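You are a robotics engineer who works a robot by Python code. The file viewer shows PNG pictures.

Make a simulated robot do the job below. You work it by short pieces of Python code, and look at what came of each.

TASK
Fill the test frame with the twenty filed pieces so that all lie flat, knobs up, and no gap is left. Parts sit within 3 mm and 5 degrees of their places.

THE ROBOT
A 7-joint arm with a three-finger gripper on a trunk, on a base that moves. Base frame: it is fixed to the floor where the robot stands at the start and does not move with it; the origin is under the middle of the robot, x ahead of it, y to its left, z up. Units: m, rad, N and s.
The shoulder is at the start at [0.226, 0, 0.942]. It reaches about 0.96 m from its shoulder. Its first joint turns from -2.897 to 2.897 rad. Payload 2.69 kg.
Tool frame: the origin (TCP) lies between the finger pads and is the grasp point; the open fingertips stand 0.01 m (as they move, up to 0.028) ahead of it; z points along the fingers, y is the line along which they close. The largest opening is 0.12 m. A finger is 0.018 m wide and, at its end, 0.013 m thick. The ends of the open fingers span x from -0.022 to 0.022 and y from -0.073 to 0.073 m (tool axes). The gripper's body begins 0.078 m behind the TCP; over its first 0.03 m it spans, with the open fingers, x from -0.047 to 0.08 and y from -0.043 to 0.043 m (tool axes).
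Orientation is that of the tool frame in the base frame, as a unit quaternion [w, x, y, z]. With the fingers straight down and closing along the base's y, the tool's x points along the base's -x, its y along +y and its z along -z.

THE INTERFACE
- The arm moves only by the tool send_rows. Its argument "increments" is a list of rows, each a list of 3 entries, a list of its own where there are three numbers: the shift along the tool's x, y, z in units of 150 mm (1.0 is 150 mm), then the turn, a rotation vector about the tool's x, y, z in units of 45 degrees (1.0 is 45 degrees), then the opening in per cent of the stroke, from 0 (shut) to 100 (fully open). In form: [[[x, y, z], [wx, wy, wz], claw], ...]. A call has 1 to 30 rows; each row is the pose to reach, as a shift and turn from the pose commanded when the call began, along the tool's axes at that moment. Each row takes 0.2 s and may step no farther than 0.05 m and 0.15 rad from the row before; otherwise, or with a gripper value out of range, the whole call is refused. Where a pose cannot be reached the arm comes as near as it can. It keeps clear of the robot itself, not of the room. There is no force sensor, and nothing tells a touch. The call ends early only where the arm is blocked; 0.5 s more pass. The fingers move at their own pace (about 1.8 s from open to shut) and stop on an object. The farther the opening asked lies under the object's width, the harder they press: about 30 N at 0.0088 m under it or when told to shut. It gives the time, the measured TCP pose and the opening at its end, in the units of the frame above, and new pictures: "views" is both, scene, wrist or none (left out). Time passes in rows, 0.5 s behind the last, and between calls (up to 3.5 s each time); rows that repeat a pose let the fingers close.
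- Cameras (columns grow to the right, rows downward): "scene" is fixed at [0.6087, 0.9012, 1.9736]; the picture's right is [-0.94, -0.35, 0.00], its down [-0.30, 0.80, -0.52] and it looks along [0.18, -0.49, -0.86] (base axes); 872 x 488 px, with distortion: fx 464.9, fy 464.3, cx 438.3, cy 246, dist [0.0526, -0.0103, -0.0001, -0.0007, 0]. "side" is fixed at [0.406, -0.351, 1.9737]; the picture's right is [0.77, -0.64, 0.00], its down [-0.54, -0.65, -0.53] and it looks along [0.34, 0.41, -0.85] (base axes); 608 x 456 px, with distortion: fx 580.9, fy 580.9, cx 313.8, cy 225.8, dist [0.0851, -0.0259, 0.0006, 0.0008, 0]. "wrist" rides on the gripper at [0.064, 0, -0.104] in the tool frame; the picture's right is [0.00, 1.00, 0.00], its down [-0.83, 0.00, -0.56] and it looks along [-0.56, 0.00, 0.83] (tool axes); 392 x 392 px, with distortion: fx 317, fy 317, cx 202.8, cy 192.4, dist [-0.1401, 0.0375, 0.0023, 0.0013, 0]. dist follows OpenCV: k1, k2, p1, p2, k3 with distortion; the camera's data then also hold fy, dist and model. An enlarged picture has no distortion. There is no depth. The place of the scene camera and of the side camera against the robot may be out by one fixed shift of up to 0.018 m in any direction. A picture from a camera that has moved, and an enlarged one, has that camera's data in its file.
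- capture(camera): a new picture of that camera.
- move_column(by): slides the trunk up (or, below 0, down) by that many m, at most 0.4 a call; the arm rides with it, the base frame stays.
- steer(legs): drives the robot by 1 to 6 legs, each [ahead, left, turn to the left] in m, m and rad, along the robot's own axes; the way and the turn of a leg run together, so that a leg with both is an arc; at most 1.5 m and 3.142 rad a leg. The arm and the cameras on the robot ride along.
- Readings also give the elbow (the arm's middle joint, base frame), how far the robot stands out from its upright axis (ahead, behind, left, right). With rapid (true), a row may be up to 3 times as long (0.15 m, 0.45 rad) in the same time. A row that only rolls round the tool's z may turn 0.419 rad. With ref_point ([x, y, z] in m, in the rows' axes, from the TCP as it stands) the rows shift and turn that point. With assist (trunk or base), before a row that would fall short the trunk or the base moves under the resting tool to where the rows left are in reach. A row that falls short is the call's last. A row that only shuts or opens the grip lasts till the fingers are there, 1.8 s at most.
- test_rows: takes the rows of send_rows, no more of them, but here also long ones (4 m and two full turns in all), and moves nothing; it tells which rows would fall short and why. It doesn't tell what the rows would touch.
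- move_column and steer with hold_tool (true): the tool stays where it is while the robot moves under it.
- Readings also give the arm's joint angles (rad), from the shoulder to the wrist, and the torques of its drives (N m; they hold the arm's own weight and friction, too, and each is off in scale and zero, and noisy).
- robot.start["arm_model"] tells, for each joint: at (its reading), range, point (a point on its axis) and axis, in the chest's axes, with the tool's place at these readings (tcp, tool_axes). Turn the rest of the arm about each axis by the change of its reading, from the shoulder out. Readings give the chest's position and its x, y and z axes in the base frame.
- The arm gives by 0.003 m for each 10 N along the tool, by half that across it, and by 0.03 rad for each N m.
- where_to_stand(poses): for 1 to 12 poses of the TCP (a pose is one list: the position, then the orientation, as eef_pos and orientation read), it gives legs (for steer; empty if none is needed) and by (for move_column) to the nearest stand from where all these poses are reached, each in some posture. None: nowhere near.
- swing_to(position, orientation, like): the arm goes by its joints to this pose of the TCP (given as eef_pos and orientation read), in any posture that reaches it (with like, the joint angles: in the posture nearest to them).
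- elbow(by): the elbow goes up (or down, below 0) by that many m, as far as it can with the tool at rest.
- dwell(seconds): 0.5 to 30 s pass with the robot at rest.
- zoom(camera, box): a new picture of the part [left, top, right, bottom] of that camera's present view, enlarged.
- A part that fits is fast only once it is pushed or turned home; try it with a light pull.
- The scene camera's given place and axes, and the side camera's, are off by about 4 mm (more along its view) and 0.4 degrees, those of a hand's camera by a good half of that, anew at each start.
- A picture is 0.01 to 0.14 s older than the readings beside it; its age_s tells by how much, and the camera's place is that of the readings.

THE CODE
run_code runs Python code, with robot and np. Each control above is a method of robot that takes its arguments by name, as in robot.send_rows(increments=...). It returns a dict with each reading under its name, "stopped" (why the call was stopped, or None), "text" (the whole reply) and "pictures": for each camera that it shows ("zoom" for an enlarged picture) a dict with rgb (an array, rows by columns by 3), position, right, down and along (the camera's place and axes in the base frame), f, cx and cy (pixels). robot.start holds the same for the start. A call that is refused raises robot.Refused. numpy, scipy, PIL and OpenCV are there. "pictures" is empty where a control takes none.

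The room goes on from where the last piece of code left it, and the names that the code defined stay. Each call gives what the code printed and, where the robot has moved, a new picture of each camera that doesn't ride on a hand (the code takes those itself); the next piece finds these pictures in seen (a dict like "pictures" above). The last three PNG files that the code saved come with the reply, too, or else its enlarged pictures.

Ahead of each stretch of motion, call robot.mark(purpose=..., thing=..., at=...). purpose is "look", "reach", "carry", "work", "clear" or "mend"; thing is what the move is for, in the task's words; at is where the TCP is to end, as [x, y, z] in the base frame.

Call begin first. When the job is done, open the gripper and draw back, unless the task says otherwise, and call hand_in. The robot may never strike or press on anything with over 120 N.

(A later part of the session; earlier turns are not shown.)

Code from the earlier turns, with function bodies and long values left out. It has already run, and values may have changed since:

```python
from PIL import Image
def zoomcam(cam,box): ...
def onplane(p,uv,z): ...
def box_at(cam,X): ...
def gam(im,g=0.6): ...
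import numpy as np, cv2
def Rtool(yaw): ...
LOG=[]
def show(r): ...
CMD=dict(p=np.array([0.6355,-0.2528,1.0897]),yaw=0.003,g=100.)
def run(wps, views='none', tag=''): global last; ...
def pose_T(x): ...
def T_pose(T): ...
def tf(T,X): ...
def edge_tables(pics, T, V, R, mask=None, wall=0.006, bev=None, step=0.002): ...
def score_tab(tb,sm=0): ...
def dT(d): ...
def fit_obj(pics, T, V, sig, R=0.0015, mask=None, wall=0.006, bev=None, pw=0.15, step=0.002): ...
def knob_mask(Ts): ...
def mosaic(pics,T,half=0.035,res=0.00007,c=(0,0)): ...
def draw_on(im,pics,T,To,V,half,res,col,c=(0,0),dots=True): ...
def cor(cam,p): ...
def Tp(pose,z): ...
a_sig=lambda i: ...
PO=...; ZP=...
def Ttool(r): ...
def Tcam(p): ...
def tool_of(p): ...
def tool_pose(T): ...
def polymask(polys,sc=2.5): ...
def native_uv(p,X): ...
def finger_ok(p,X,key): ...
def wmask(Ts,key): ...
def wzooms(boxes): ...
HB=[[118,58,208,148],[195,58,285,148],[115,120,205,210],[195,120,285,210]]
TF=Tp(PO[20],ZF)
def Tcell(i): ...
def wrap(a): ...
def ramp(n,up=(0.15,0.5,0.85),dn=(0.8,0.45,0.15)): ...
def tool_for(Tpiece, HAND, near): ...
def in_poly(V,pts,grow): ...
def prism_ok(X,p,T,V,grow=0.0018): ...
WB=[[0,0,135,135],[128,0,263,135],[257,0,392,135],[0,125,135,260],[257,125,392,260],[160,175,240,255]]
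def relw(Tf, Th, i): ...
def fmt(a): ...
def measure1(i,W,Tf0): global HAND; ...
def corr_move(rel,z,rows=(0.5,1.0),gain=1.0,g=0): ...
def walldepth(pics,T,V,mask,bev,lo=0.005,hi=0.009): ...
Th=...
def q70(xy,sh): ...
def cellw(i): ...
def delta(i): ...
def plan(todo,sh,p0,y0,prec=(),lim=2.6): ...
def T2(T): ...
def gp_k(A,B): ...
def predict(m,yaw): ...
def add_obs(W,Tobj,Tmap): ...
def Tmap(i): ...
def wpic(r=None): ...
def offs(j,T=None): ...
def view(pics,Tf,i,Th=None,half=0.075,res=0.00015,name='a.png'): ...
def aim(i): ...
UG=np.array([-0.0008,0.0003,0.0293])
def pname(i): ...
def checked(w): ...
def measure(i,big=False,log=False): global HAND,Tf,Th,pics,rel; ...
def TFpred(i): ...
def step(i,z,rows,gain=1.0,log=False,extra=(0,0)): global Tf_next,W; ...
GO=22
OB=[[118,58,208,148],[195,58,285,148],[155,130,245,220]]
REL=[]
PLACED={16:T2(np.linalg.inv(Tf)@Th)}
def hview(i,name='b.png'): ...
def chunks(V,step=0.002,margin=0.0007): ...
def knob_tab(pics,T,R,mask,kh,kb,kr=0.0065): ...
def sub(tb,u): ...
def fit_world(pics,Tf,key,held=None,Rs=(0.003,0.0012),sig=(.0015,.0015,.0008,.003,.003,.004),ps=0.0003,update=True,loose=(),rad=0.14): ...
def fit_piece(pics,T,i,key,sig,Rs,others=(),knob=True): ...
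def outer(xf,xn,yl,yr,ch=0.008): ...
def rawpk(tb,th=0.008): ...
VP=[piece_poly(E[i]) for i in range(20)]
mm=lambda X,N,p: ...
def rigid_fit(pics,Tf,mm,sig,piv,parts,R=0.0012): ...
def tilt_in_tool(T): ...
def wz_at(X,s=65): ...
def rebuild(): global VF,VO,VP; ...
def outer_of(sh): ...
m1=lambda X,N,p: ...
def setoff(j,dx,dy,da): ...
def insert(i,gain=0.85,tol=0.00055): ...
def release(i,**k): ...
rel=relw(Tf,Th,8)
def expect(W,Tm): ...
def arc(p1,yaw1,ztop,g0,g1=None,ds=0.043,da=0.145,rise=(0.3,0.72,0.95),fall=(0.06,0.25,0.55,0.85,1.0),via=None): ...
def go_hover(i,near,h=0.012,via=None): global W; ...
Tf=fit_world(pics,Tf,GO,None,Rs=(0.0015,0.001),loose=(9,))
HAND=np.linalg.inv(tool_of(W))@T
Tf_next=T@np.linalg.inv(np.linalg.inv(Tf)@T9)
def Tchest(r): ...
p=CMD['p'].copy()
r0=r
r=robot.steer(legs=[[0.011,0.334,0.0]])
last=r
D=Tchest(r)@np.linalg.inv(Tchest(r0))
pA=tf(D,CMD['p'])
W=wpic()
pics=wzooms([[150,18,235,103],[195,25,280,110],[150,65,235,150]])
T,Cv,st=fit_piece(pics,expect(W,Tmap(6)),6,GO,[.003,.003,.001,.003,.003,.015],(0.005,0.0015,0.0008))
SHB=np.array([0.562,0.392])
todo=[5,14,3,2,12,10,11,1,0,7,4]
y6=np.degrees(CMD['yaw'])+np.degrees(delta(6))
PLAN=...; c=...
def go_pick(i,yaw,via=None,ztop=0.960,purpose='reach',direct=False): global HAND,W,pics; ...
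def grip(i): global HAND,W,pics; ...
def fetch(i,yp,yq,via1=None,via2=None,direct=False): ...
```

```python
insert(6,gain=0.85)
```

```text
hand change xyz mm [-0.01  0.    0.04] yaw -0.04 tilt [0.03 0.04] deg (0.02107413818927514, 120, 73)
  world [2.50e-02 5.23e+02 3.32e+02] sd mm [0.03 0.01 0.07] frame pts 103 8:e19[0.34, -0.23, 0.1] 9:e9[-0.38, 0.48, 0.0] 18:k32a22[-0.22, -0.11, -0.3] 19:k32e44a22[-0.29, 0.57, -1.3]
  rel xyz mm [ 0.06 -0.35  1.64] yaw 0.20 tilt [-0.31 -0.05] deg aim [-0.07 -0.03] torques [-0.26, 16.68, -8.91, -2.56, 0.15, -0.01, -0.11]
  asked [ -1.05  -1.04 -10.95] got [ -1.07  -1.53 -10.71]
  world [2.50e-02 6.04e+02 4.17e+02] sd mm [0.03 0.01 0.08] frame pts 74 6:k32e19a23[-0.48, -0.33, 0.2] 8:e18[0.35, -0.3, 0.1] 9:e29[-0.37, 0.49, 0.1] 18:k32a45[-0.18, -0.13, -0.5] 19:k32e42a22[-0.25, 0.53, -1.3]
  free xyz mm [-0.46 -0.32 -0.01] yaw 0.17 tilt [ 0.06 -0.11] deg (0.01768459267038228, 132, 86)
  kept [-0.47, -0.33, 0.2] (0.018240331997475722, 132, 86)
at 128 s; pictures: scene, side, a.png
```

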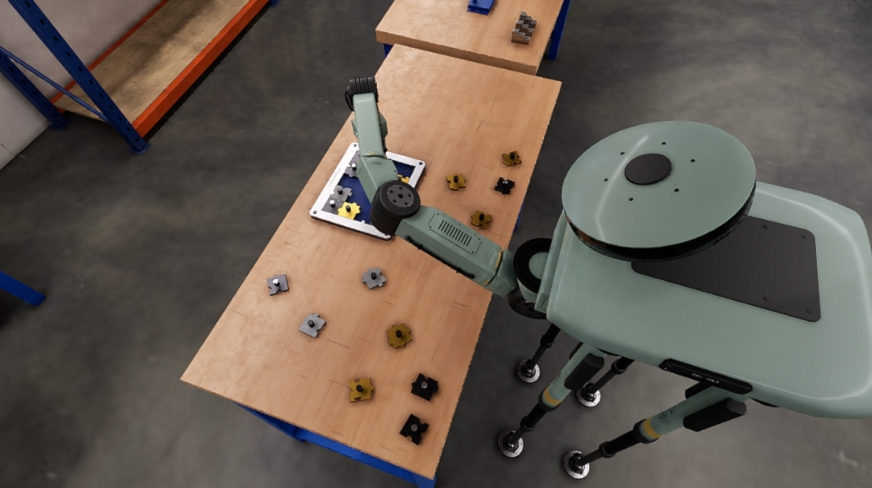

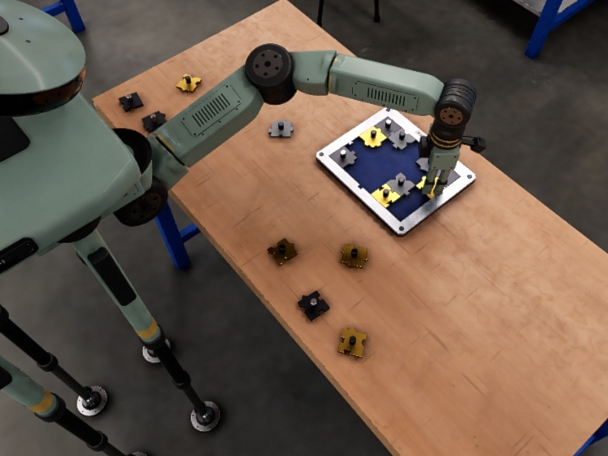

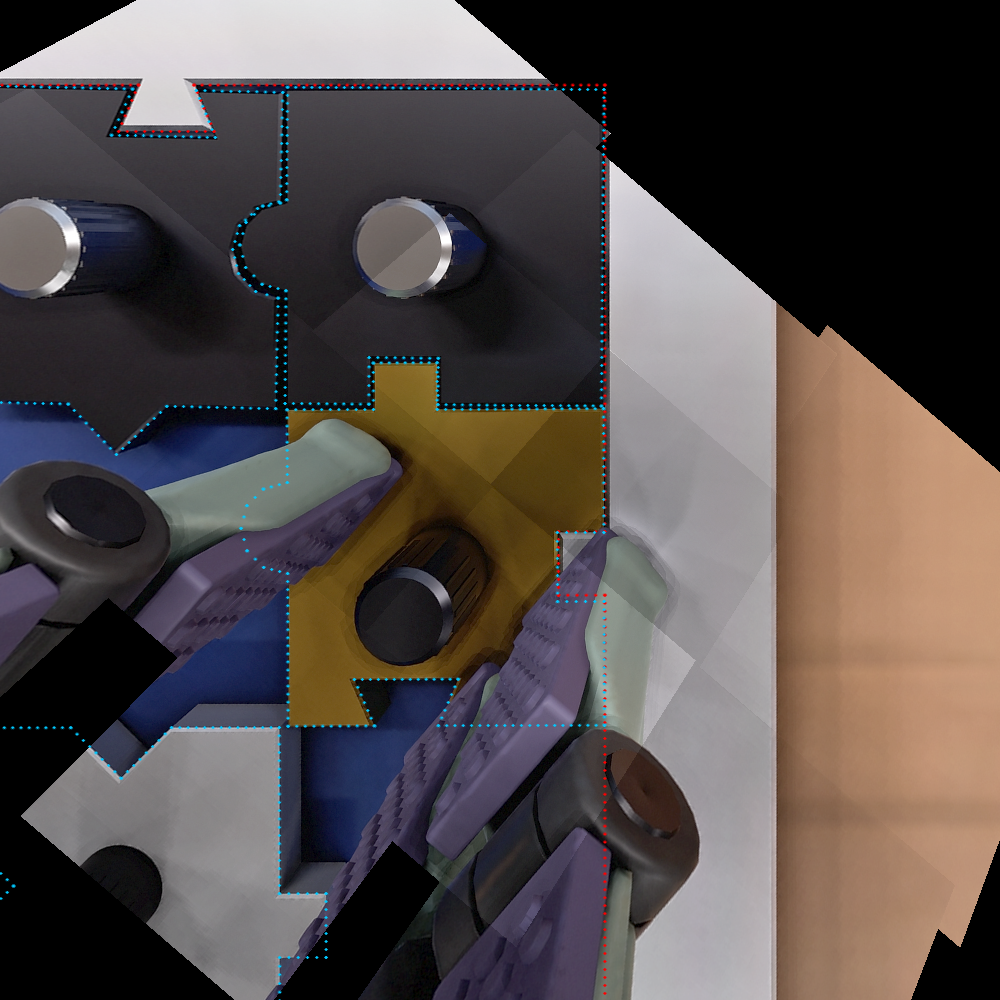

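```python
fetch(5,130,270)
```

```text
{'time_s': 132.0, 'eef_pos': [1.1853, 0.532, 0.9178], 'orientation': [0.001, 0.906, -0.423, -0.002], 'grip_width': 0.0268, 'joint angles': [-0.763, 1.838, 1.648, 1.091, 1.297, 1.63, 0.564], 'elbow': [0.8348, 0.6119, 1.1227], 'robot x, y, heading': [0.3394, 0.3895, 0.013], 'chest position': [0.4618, 0.3906, 1.0313], 'stands out': [0.917, 0.306, 0.306, 0.306], 'stopped': None}
  map error [-2.38  2.85  0.63] -0.45 expected [-3.05  2.41 -0.14] -0.15
  knob off middle [ 0.09 -0.8  -0.77] (0.015929493133011202, 126, 70)
  grip 0.012 in hand [-1.61  0.4  30.63] turned xyz mm [-0.7  -0.1  -0.09] yaw 0.79 tilt [0.03 0.01] deg (0.012947777427414963, 92, 55)
{'time_s': 138.1, 'eef_pos': [1.1584, 0.1678, 0.9371], 'orientation': [0.0, 0.707, 0.707, -0.001], 'grip_width': 0.012, 'joint angles': [-0.169, 1.955, 1.787, 1.082, 1.129, 1.569, -2.429], 'elbow': [0.8991, 0.4181, 1.1604], 'robot x, y, heading': [0.3394, 0.3895, 0.013], 'chest position': [0.4612, 0.3906, 1.0305], 'stands out': [0.871, 0.306, 0.306, 0.306], 'stopped': None}
  hand change xyz mm [-0.03  0.02  0.01] yaw 0.54 tilt [-0.02  0.1 ] deg (0.020249226281279988, 92, 56)
  world [3.40e-02 4.34e+02 3.76e+02] sd mm [0.05 0.06 0.11] frame pts 17 6:e10[-0.4, -0.18, 0.1] 8:k32e43[0.3, -0.22, 0.2] 9:k32e67a8[-0.29, 0.6, 0.1] 13:a6[-0.24, -0.07, 0.7] 18:a7[-0.18, -0.1, -0.2] 19:k26a7[-0.25, 0.66, -1.2]
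  map error [-2.17 -1.56 -0.02] -0.29 expected [-3.09 -2.36 -0.32] 0.07
  rel xyz mm [-0.88 -0.67 11.71] yaw 0.90 tilt [0.01 0.24] deg aim [0.02 0.13] torques [-0.2, 16.83, -8.37, -3.22, 0.15, 0.02, -0.09]
at 138 s; pictures: scene, side, a.png
```

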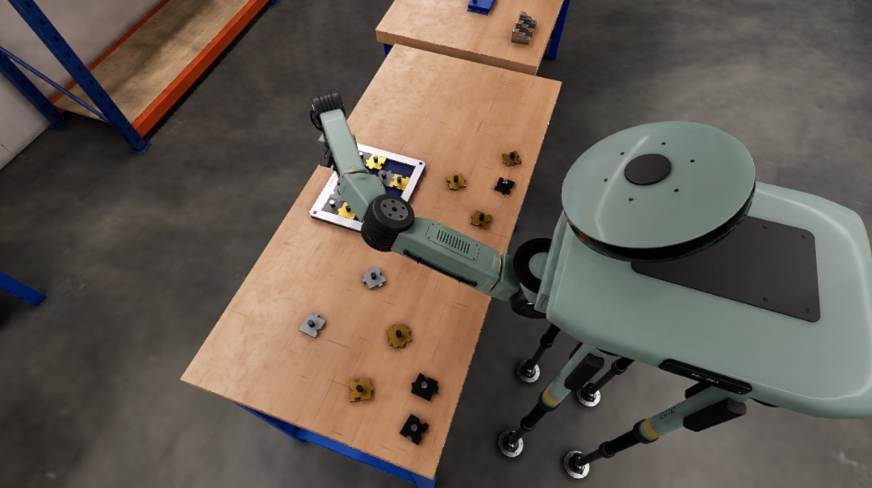

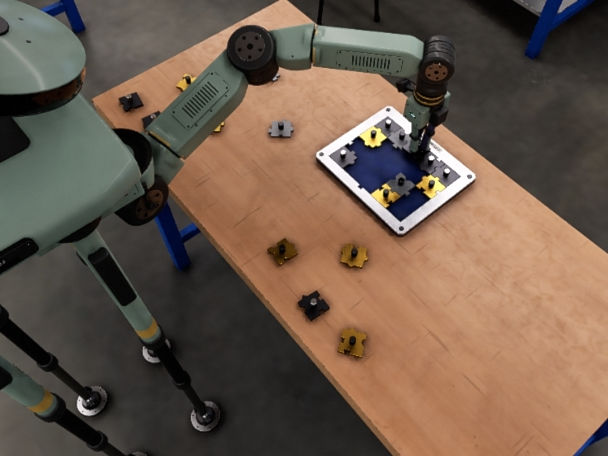

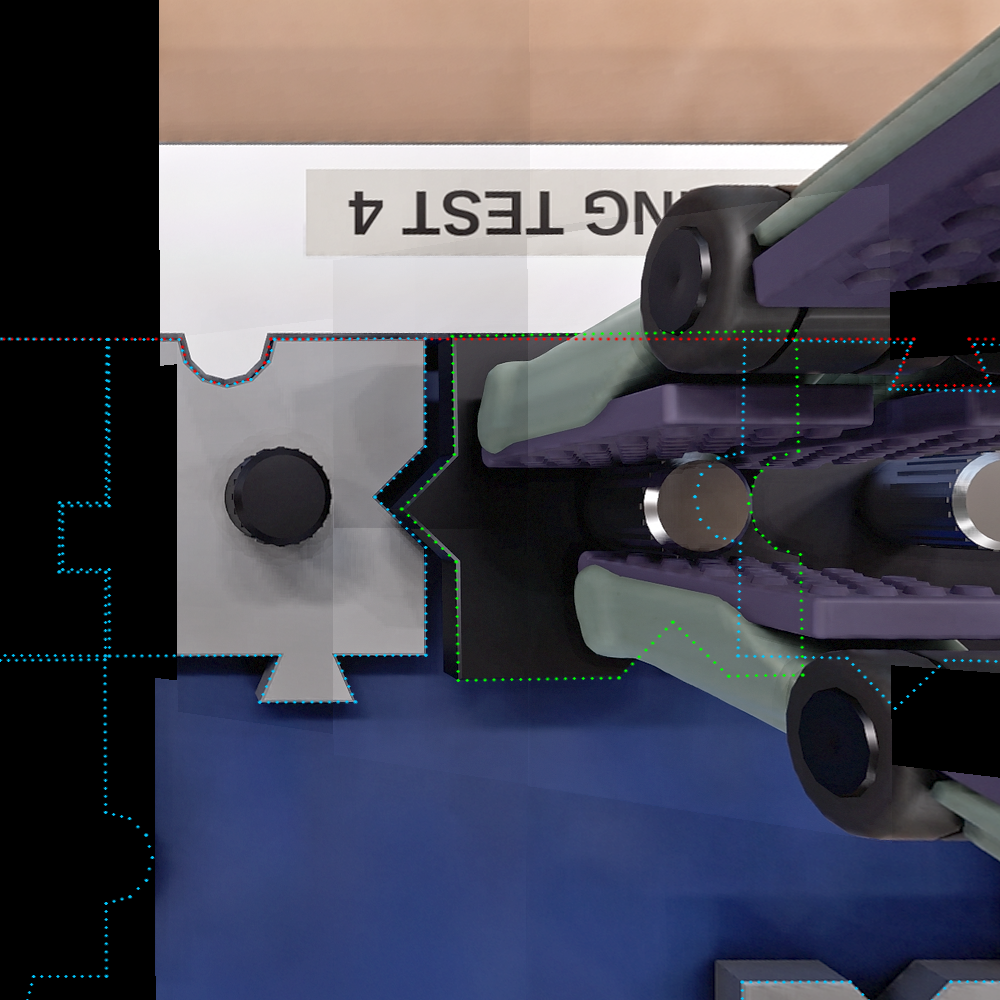

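```python
step(5,0.0014,(0.1,0.35,0.6,0.85,1.0),gain=0.9,extra=(0.0001,0.0002));view(pics,Tf,5,Th)
```

```text
hand change xyz mm [-0.15  0.63  0.06] yaw -0.25 tilt [-0.08  0.01] deg (0.032621099035435815, 78, 56)
  world [3.40e-02 3.60e+02 3.07e+02] sd mm [0.05 0.08 0.12] frame pts 17 6:e4[-0.46, -0.29, 0.2] 8:k32e26[0.34, -0.05, 0.1] 9:k32e59a4[-0.33, 0.46, 0.0] 19:k18[-0.29, 0.18, -1.2]
  rel xyz mm [ 0.25 -0.16  1.32] yaw -0.42 tilt [0.16 0.28] deg aim [0.02 0.04] torques [-0.74, 16.73, -8.93, -3.27, 0.18, -0.04, 0.03]
  asked [  0.9    0.92 -10.31] got [  1.13   0.51 -10.39]
at 139 s; pictures: scene, side, a.png
```

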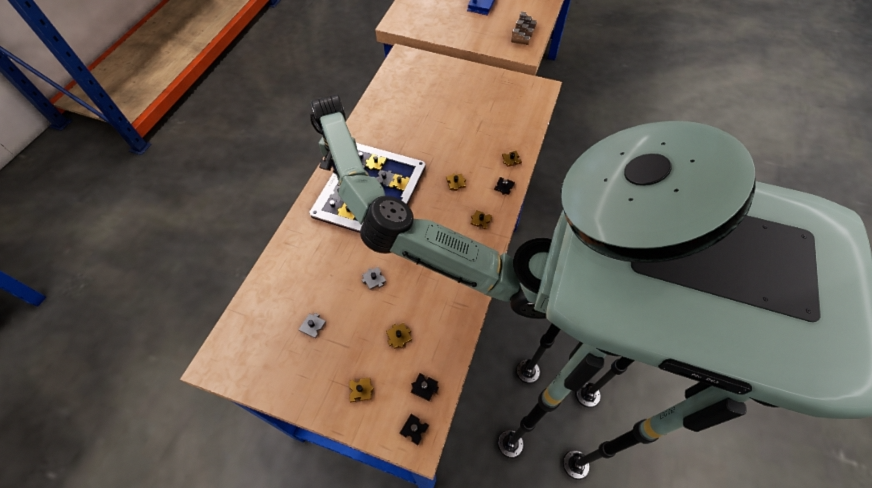

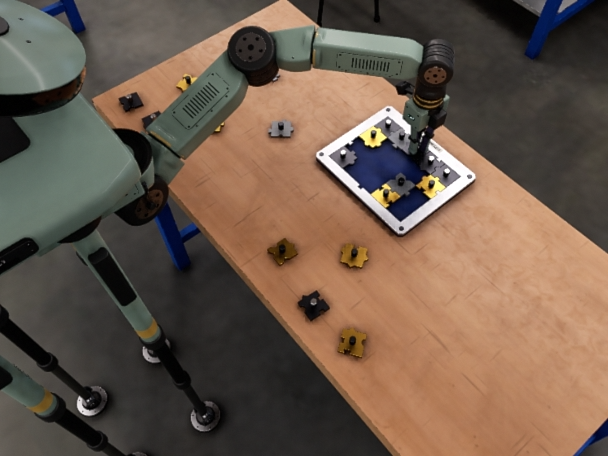

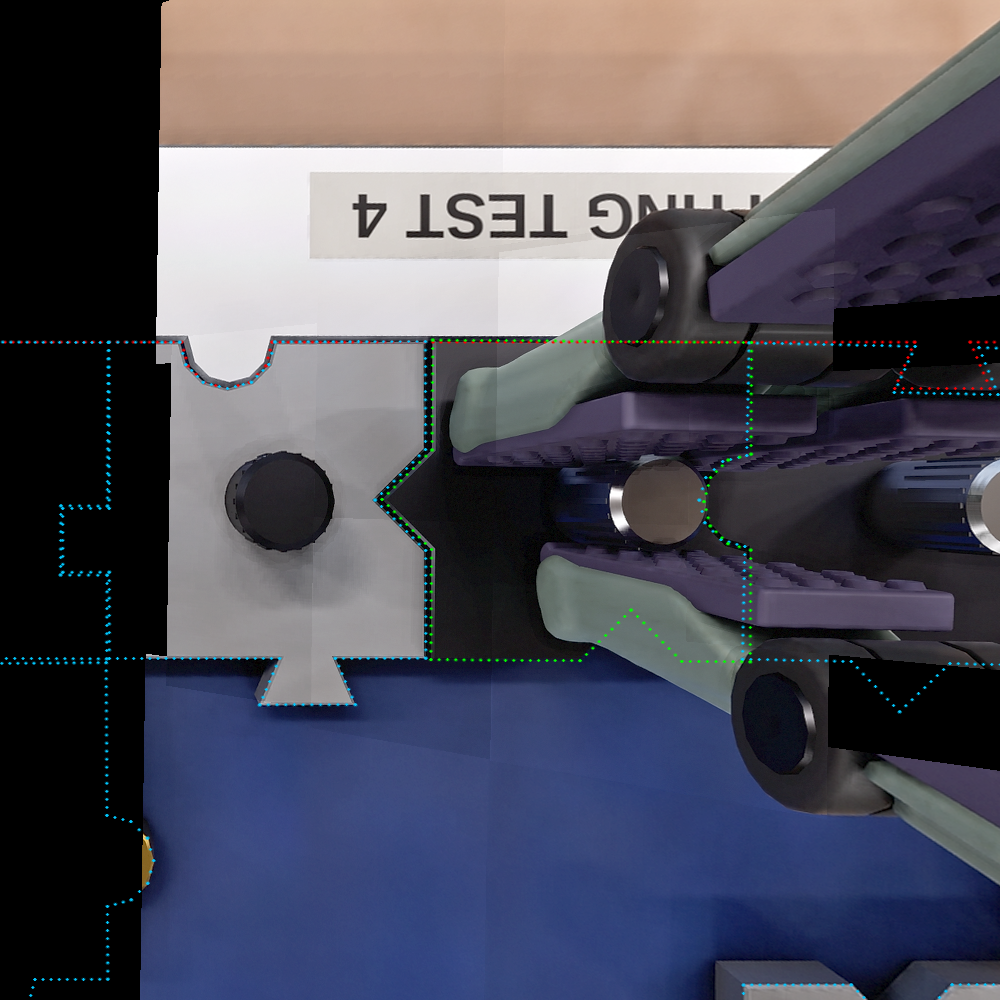

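```python
release(5,gain=0);view(pics,Tf,5,name='b.png')
a=relw(np.eye(4),PLACED[5],5)
if np.abs(a[:2]).max()<0.0009: fetch(4,270,96)
```

```text
world [3.20e-02 4.58e+02 3.60e+02] sd mm [0.05 0.09 0.09] frame pts 18 5:k32e6a32[0.29, -0.58, -1.6] 8:k32e25a24[0.38, 0.05, -0.0] 9:k32e50[-0.45, 0.7, -0.1] 19:k21a8[-0.27, -0.18, -1.0]
  free xyz mm [ 0.26 -0.6  -0.14] yaw -0.38 tilt [0.19 0.08] deg (0.019260624052885526, 121, 70)
  kept [0.29, -0.6, -0.3] (0.01930522655411042, 118, 71)
{'time_s': 144.3, 'eef_pos': [1.0481, 0.6027, 0.9178], 'orientation': [0.003, 0.707, 0.707, -0.002], 'grip_width': 0.0268, 'joint angles': [-1.241, 1.861, 1.527, 1.634, 1.274, 1.592, -1.96], 'elbow': [0.7006, 0.7076, 1.1337], 'robot x, y, heading': [0.3394, 0.3895, 0.013], 'chest position': [0.4611, 0.3906, 1.0304], 'stands out': [0.763, 0.306, 0.386, 0.306], 'stopped': None}
  map error [-1.29 -0.65  1.01] -0.09 expected [-1.65 -0.86  0.2 ] -0.25
  knob off middle [ 0.2   0.36 -0.81] (0.018738647462471107, 132, 77)
  grip 0.0115 in hand [-2.04  0.57 30.55] turned xyz mm [-0.24 -0.47 -0.05] yaw 1.11 tilt [-0.02  0.04] deg (0.012438818067406876, 102, 63)
{'time_s': 151.3, 'eef_pos': [1.0158, 0.0703, 0.9388], 'orientation': [0.003, 0.735, -0.678, 0.0], 'grip_width': 0.0114, 'joint angles': [-0.143, 1.77, 1.415, 1.503, 1.377, 1.733, 0.11], 'elbow': [0.9159, 0.4129, 1.1094], 'robot x, y, heading': [0.3394, 0.3895, 0.013], 'chest position': [0.4617, 0.3911, 1.0309], 'stands out': [0.72, 0.306, 0.306, 0.415], 'stopped': None}
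  hand change xyz mm [ 0.96  1.13 -0.02] yaw 3.52 tilt [-0.03  0.06] deg (0.021943437581583874, 64, 64)
  world [2.90e-02 3.47e+02 2.68e+02] sd mm [0.06 0.02 0.1 ] frame pts 40 6:k11e48[0.06, -0.39, 0.3] 9:k19e52[-0.38, 0.46, 0.0] 13:k31e8[-0.28, -0.1, 0.6]
  map error [-2.02  3.44 -0.89] 0.01 expected [-3.12  2.06 -0.42] -0.11
  rel xyz mm [-2.06 -2.54 12.46] yaw 3.40 tilt [-0.47 -0.12] deg aim [-0.08 -0.03] torques [-0.57, 14.24, -10.7, -1.63, 0.1, -0.05, -0.08]
at 151 s; pictures: scene, side, b.png, a.png
```

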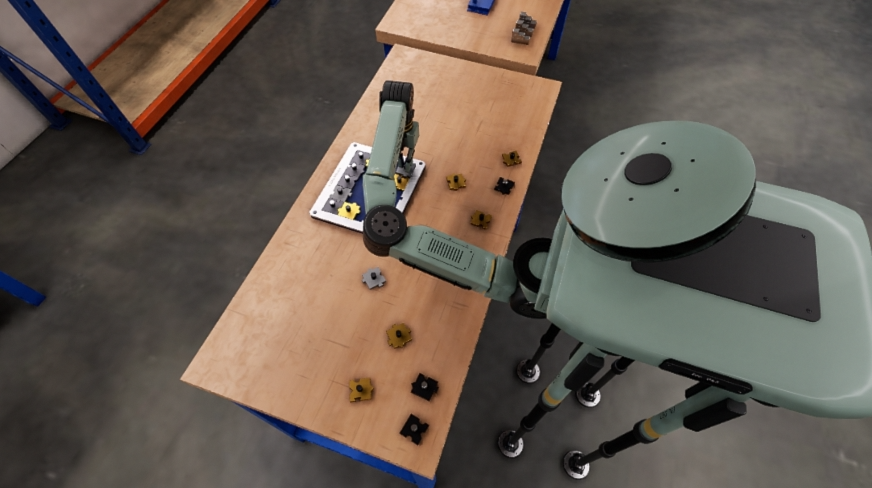

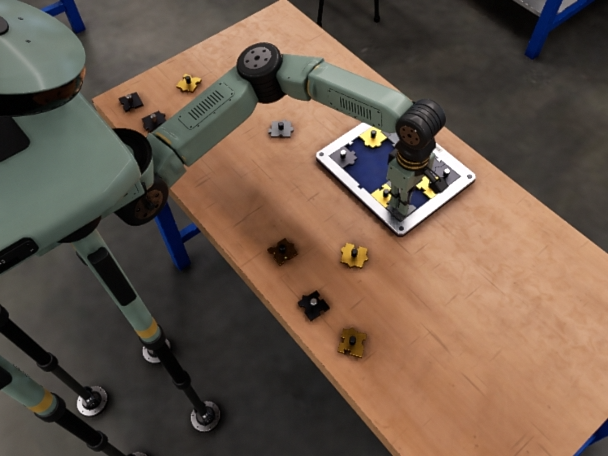

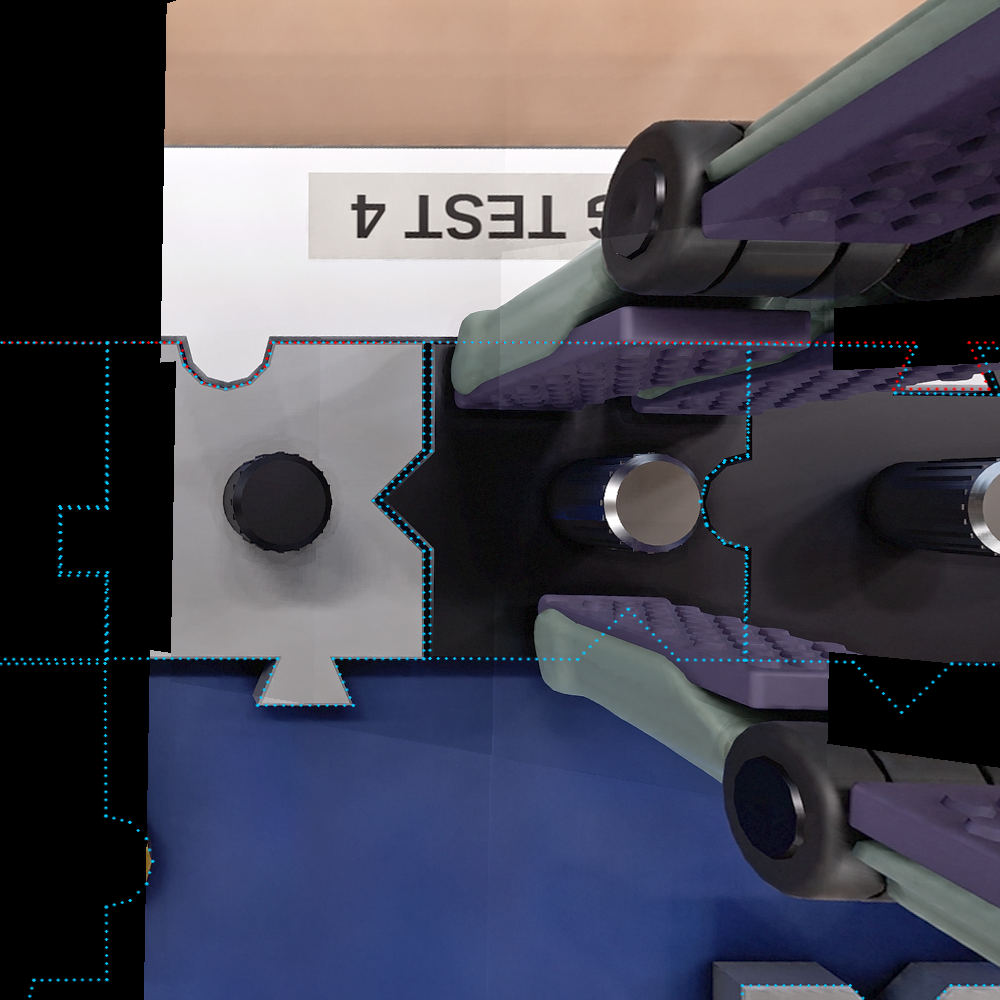

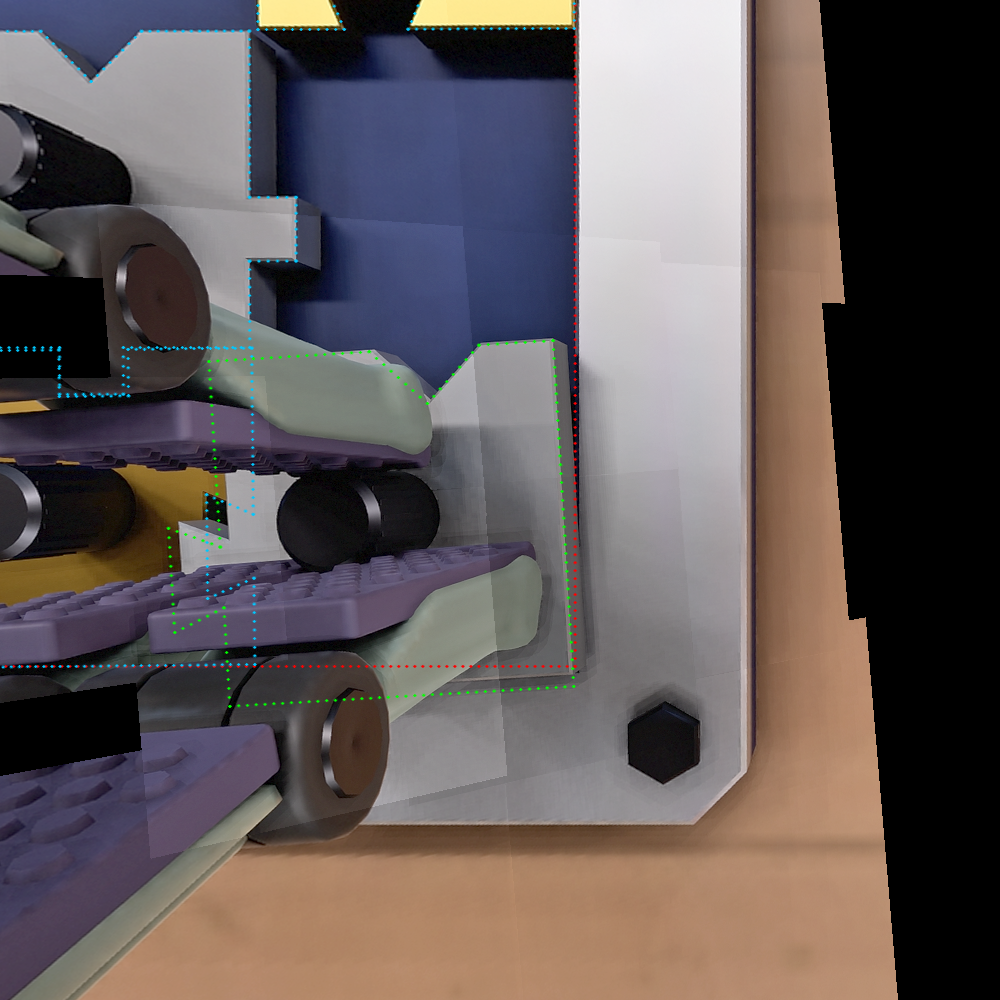

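```python
T=Th@dT(np.array([0,0,-0.003,0,0,0]))
T,Cv,st=fit_piece(pics,T,4,0,[.002,.002,.003,.02,.02,.03],(0.005,0.002,0.001,0.0008))
H=np.linalg.inv(tool_of(W))@T;print('in hand',(H[:3,3]*1e3).round(2),np.degrees(H[:2,2]).round(2),st,(np.sqrt(np.diag(Cv))*1e3).round(2));print(fmt(relw(Tf,T,4)))
view(pics,Tf,4,T,half=0.045,res=0.00009)
Image.fromarray(np.hstack([gam(cor(c,zoomcam(c,box_at(c,cellw(4))))['rgb'][:454],0.7) for c in ('side','scene')])).save('b.png')
for tag,c,r in LOG[-3:]: print(tag.ljust(8),r['time_s'],((np.array(r['eef_pos'])-c['p'])*1e3).round(1),r['grip_width'],r['joint torques'])
```

```text
in hand [-2.15  0.67 34.43] [-0.27  0.01] (0.016566365657164336, 92, 62) [0.04 0.06 0.14 2.57 4.61 1.78]
xyz mm [-1.22 -1.31  8.59] yaw 3.53 tilt [-0.34  0.29] deg
reach4   144.3 [ 0.3  1.5 -2.5] 0.0268 [-0.37, 13.07, -10.68, -2.77, 0.01, 0.01, -0.07]
close4   145.2 [ 0.3  1.6 -2.5] 0.0115 [0.16, 12.98, -10.45, -2.32, 0.06, 0.04, -0.04]
hover4   151.3 [0.8 0.7 0. ] 0.0114 [-0.57, 14.24, -10.7, -1.63, 0.1, -0.05, -0.08]
at 151 s; pictures: a.png, b.png
```

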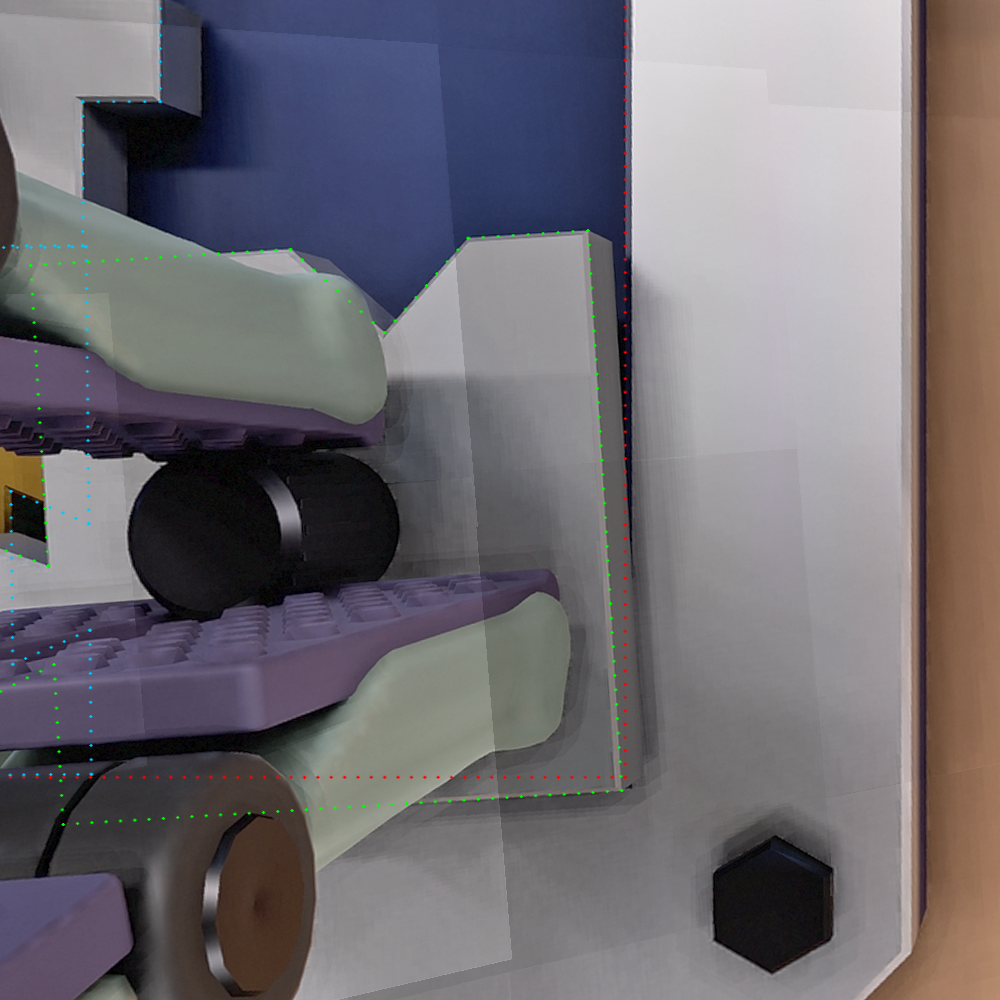

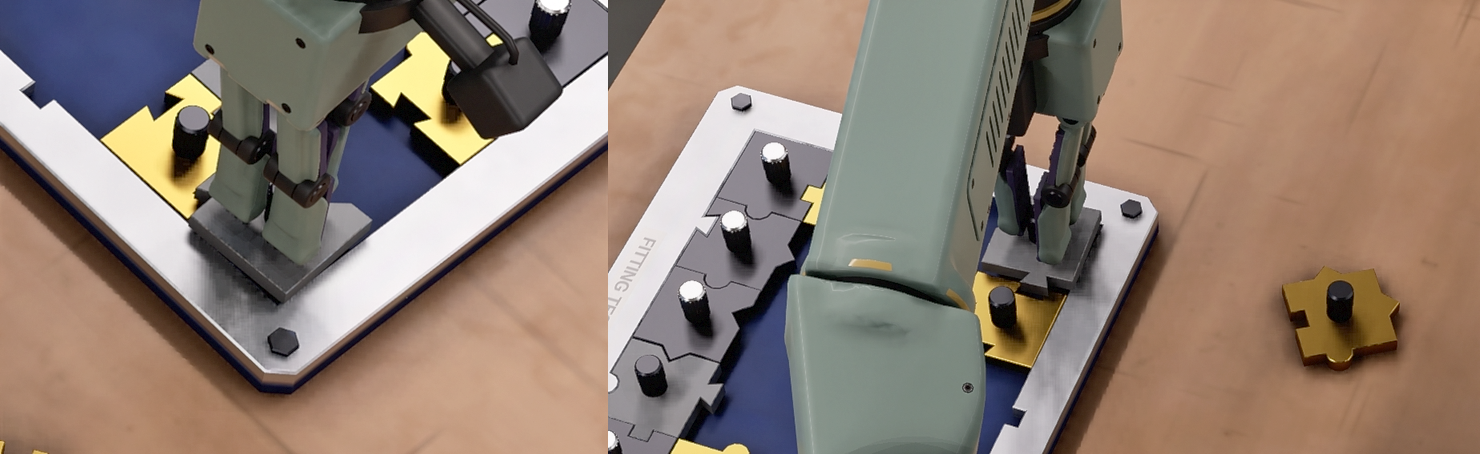

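```python
HAND=H;Th=T;rel=relw(Tf,Th,4)
def measure(i,big=False,log=False):
    global HAND,pics,Tf,Th,rel
    pics=wzooms(HB+WB);T0=tool_of(W)@HAND
    Th,Cv,st=fit_piece(pics,T0,i,0,[.0004,.0004,.00008,.003,.003,.04 if big else .015],(0.003,0.0012,0.0008) if big else (0.0012,0.0008),[])
    T2_,Cv2,st2=fit_piece(pics,T0,i,0,[.001,.001,.003,.01,.01,.04],(0.004,0.0015,0.001,0.0008),[])
    if st2[1]>st[1]*1.12 and np.linalg.norm(T2_[:3,3]-Th[:3,3])>0.0003: print('  free height fit is better',st,st2);Th,st=T2_,st2
    print('  hand change',fmt(T_pose(np.linalg.inv(T0)@Th)),st);HAND=np.linalg.inv(tool_of(W))@Th
    Tf=fit_world(pics,TFpred(i) if big else Tf_next,0,(i,Th),Rs=(0.004,0.0015) if big else (0.002,0.001))
    if log: add_obs(W,Tf@Tcell(i),TF@Tcell(i))
    rel=relw(Tf,Th,i);print('  rel',fmt(rel),'aim',(aim(i)*1e3).round(2),'torques',last['joint torques'])
    REL.append((i,dict(CMD),rel.copy(),last['joint angles'],last['eef_pos'],last['joint torques']))
    return rel
step(4,0.0014,(-0.1,0.0,0.35,0.75,1.0),gain=0.9);view(pics,Tf,4,Th)
```

```text
hand change xyz mm [-0.   -0.01 -0.01] yaw 0.02 tilt [ 0.01 -0.01] deg (0.020542655699346424, 93, 62)
  world [2.90e-02 3.44e+02 2.73e+02] sd mm [0.06 0.02 0.1 ] frame pts 38 6:k8e48[0.03, -0.38, 0.3] 9:k10e49[-0.41, 0.43, 0.1] 13:k31e10[-0.21, -0.07, 0.5] 19:e15[0.37, -0.4, -1.0]
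  rel xyz mm [0.49 0.02 2.07] yaw 0.07 tilt [-0.4   0.31] deg aim [-0.06 -0.02] torques [-0.39, 14.78, -10.4, -1.38, 0.11, -0.01, -0.06]
  asked [ 1.02  1.15 -7.19] got [ 1.71  1.33 -6.52]
at 153 s; pictures: scene, side, a.png
```

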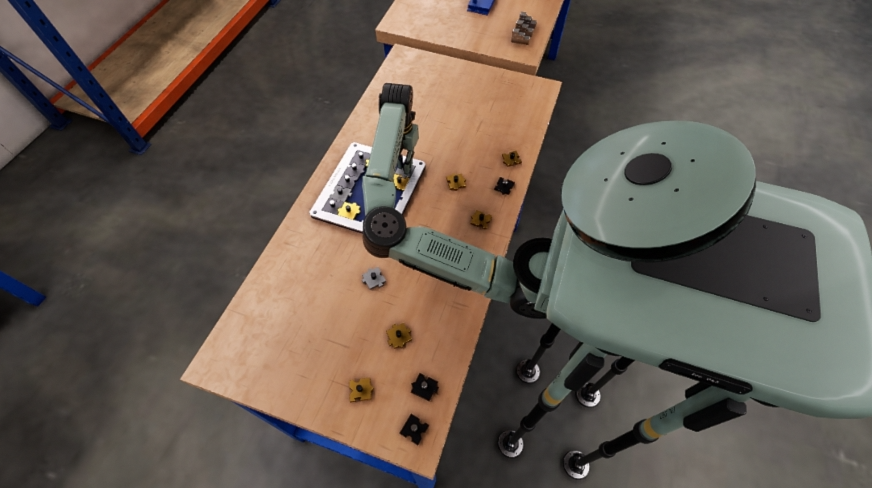

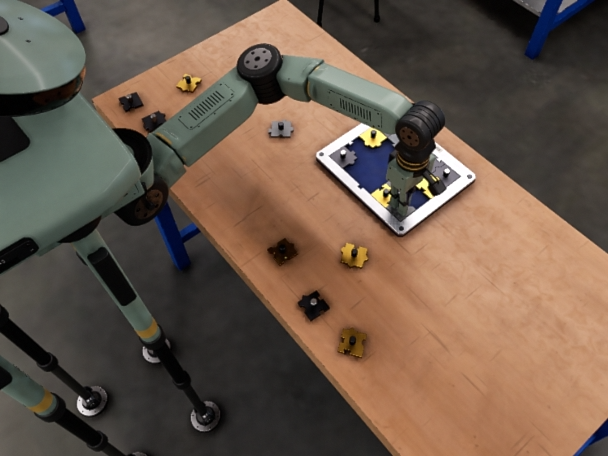

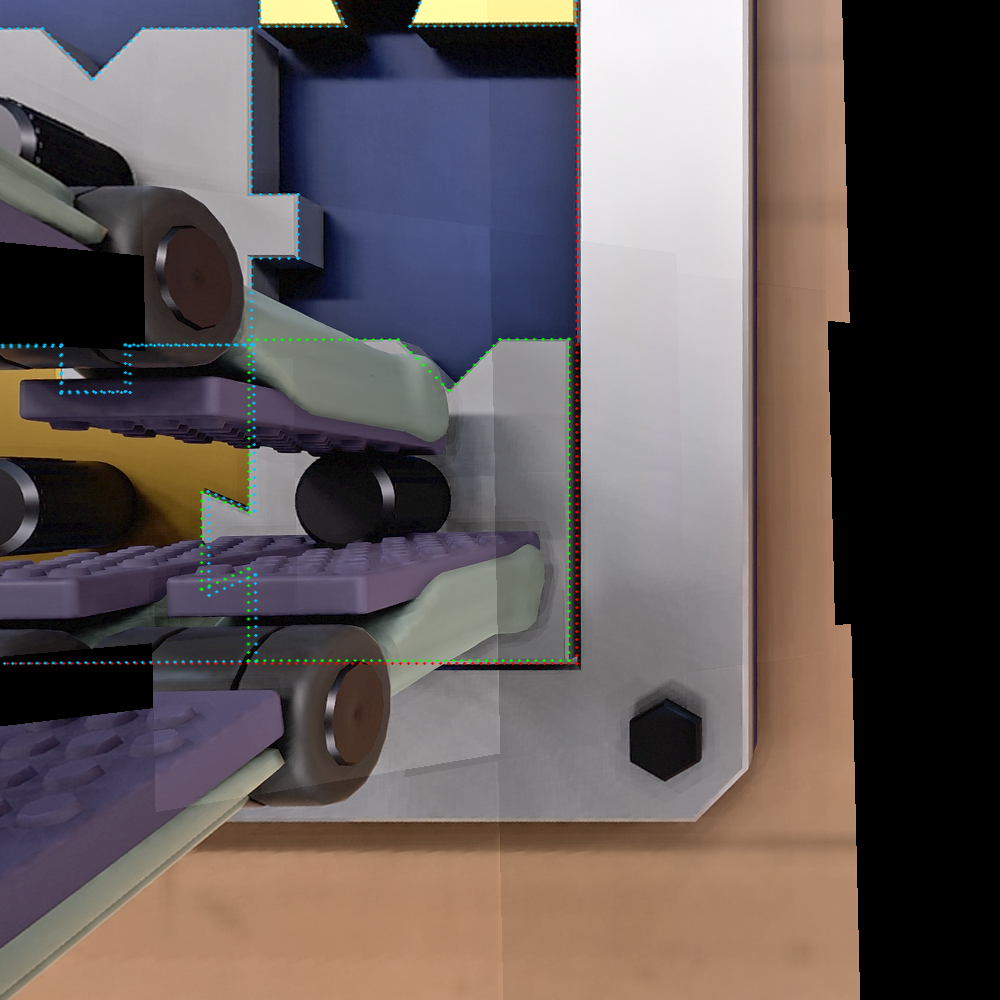

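```python
release(4,gain=0.8);view(pics,Tf,4,name='b.png')
UG[:]=[-0.0013,0.0004,0.0312]
a=relw(np.eye(4),PLACED[4],4)
if np.abs(a[:2]).max()<0.0009: fetch(14,96,240)
```

```text
world [2.70e-02 4.73e+02 3.31e+02] sd mm [0.05 0.02 0.08] frame pts 63 4:k32e8a19[0.7, 0.07, 0.4] 6:k5e48[0.08, -0.41, 0.3] 9:e24a9[-0.34, 0.44, 0.1] 13:k25e5a25[-0.11, -0.02, 0.5] 19:e12[0.38, -0.41, -1.0]
  free xyz mm [0.7  0.01 0.09] yaw 0.36 tilt [-0.05 -0.02] deg (0.02261011205996819, 134, 83)
  kept [0.7, 0.02, 0.4] (0.023142018799199263, 134, 83)
{'time_s': 157.0, 'eef_pos': [0.7317, -0.0877, 0.9186], 'orientation': [0.001, 0.742, -0.671, -0.001], 'grip_width': 0.0268, 'joint angles': [0.354, 1.831, 1.482, 1.721, 1.299, 1.616, -0.609], 'elbow': [0.8771, 0.2458, 1.129], 'robot x, y, heading': [0.3394, 0.3895, 0.013], 'chest position': [0.4616, 0.391, 1.0313], 'stands out': [0.612, 0.306, 0.306, 0.569], 'stopped': None}
  map error [-4.06  2.24 -2.32] 0.06 expected [-3.07  3.11 -2.52] -0.21
  knob off middle [ 0.76  1.08 -0.2 ] (0.020769517494204155, 126, 76)
  grip 0.0125 in hand [-0.94  0.2  30.97] turned xyz mm [ 1.3  -0.29  0.03] yaw -0.55 tilt [-0.01 -0.04] deg (0.01723007405045597, 97, 58)
{'time_s': 163.4, 'eef_pos': [1.111, 0.2166, 0.9388], 'orientation': [0.001, 0.861, 0.508, -0.003], 'grip_width': 0.0, 'joint angles': [-0.408, 1.902, 1.58, 1.407, 1.237, 1.613, -2.058], 'elbow': [0.8852, 0.4987, 1.1442], 'robot x, y, heading': [0.3394, 0.3895, 0.013], 'chest position': [0.4617, 0.3894, 1.0302], 'stands out': [0.826, 0.306, 0.306, 0.306], 'stopped': None}
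Traceback (most recent call last):
  File "code84", line 4, in <module>
    if np.abs(a[:2]).max()<0.0009: fetch(14,96,240)
                                   ~~~~~^^^^^^^^^^^
  File "code77", line 36, in fetch
    go_hover(i,np.radians(yq),via=via2);view(pics,Tf,i,Th);return True
    ~~~~~~~~^^^^^^^^^^^^^^^^^^^^^^^^^^^
  File "code70", line 25, in go_hover
    if r['grip_width']<0.009: raise RuntimeError('piece lost')
                              ^^^^^^^^^^^^^^^^^^^^^^^^^^^^^^^^
RuntimeError: piece lost
at 163 s; pictures: scene, side, b.png
```

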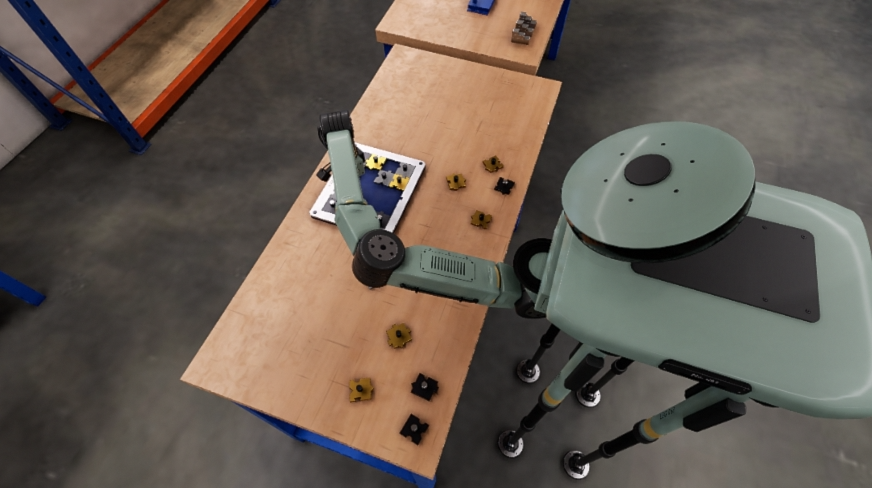

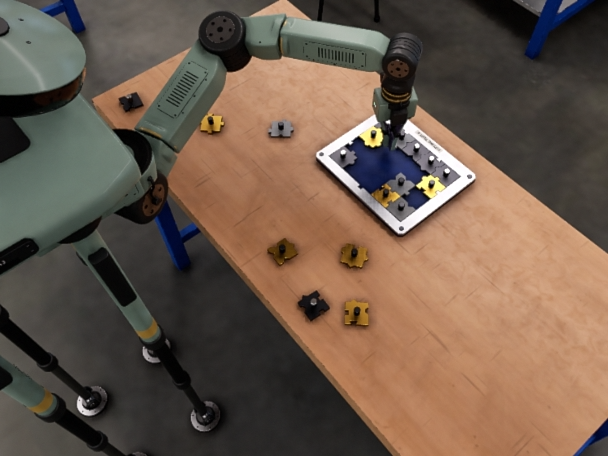

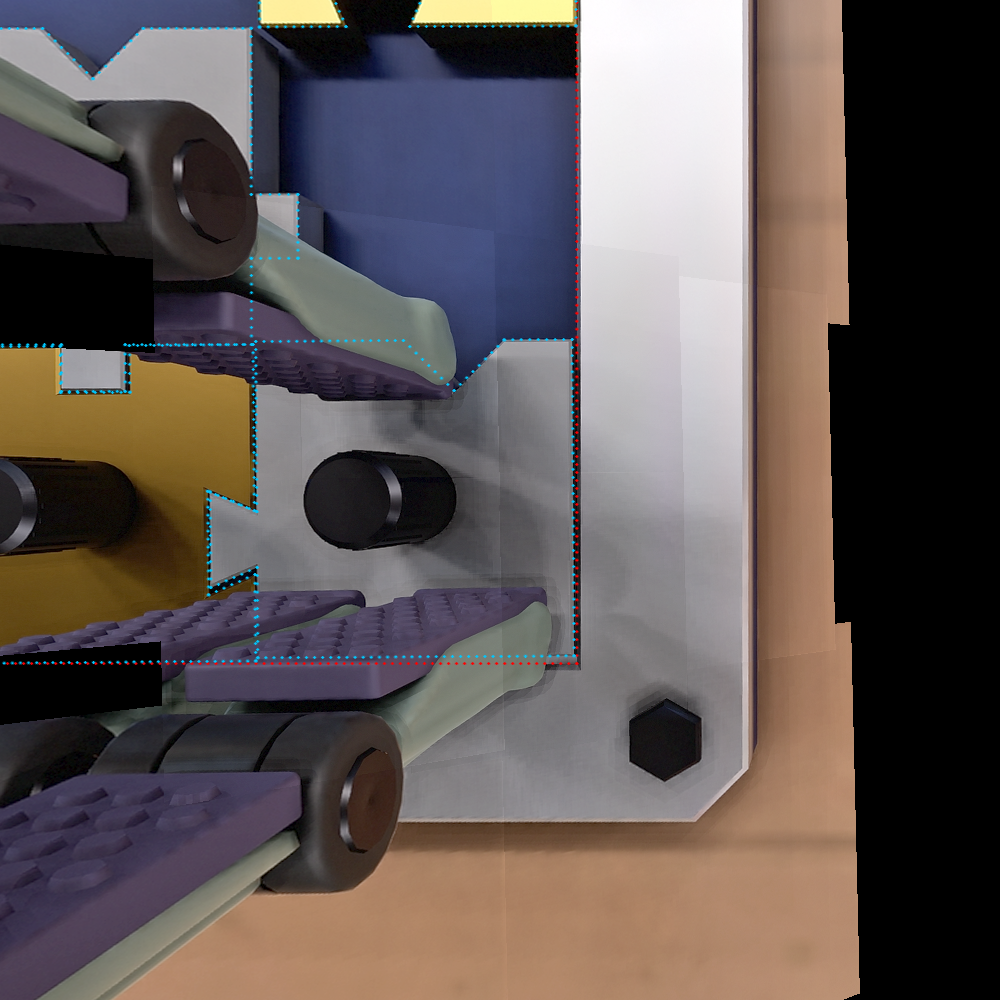

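```python
def fixed_fit(i,T0,cams=('side','scene'),Rs=(0.003,0.0012),sig=(.003,.003,.04),yaws=(0,)):
    out={}
    for c in cams:
        z=cor(c,zoomcam(c,box_at(c,T0[:3,3])));best=None
        for da in yaws:
            T=T0@dT(np.array([0,0,0,0,0,da]))
            for R_ in Rs: T,Cv,st,tb=fit_obj([z],T,VP[i],[sig[0],sig[1],1e-5,1e-5,1e-5,sig[2]],R=R_,mask=knob_mask([T]),wall=0.0072)
            sc=score_tab(edge_tables([z],T,VP[i],0.002,knob_mask([T]),0.0072));v=sc[:,sc.shape[1]//2].sum()
            if best is None or v>best[0]: best=(v,T,st,z)
        out[c]=best
    return out
X=onplane(cor('side',seen['side']),[(357,313)],ZP)[0];print(X)
o=fixed_fit(14,Tp([X[0],X[1],PO[14,2]],ZP),yaws=np.radians(np.arange(-10,50,7)),Rs=(0.004,0.0012));ims=[]
for c,(v,T,st,z) in o.items():
    print(c,T_pose(T)[[0,1,3]],'turned',np.degrees(T_pose(T)[3]-PO[14,2]),v,st)
    im=gam(mosaic([z],T,0.045,0.00015),0.7);draw_on(im,[z],T,T,VP[14],0.045,0.00015,(0,255,0));ims.append(im)
Image.fromarray(np.hstack(ims)).save('a.png')
for i in (10,11,12):
    o2=fixed_fit(i,Tmap(i),cams=('scene',));print(i,((T_pose(o2['scene'][1])[[0,1,3]]-PO[i])*[1e3,1e3,57.3]).round(2))
```

```text
[ 0.78017931 -0.05181866  0.88876385]
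side [ 0.77983641 -0.0513397   0.82854833] turned 11.550203179223914 38.9730558641255 (0.06003444913966485, 95, 105)
scene [ 0.77956643 -0.05076028  0.83189236] turned 11.741801917799553 23.742338180541992 (0.0717231140577351, 104, 105)
10 [-0.13  0.3   0.26]
11 [-0.04  0.   -0.1 ]
12 [-0.13  0.1   0.02]
at 163 s; pictures: a.png
```

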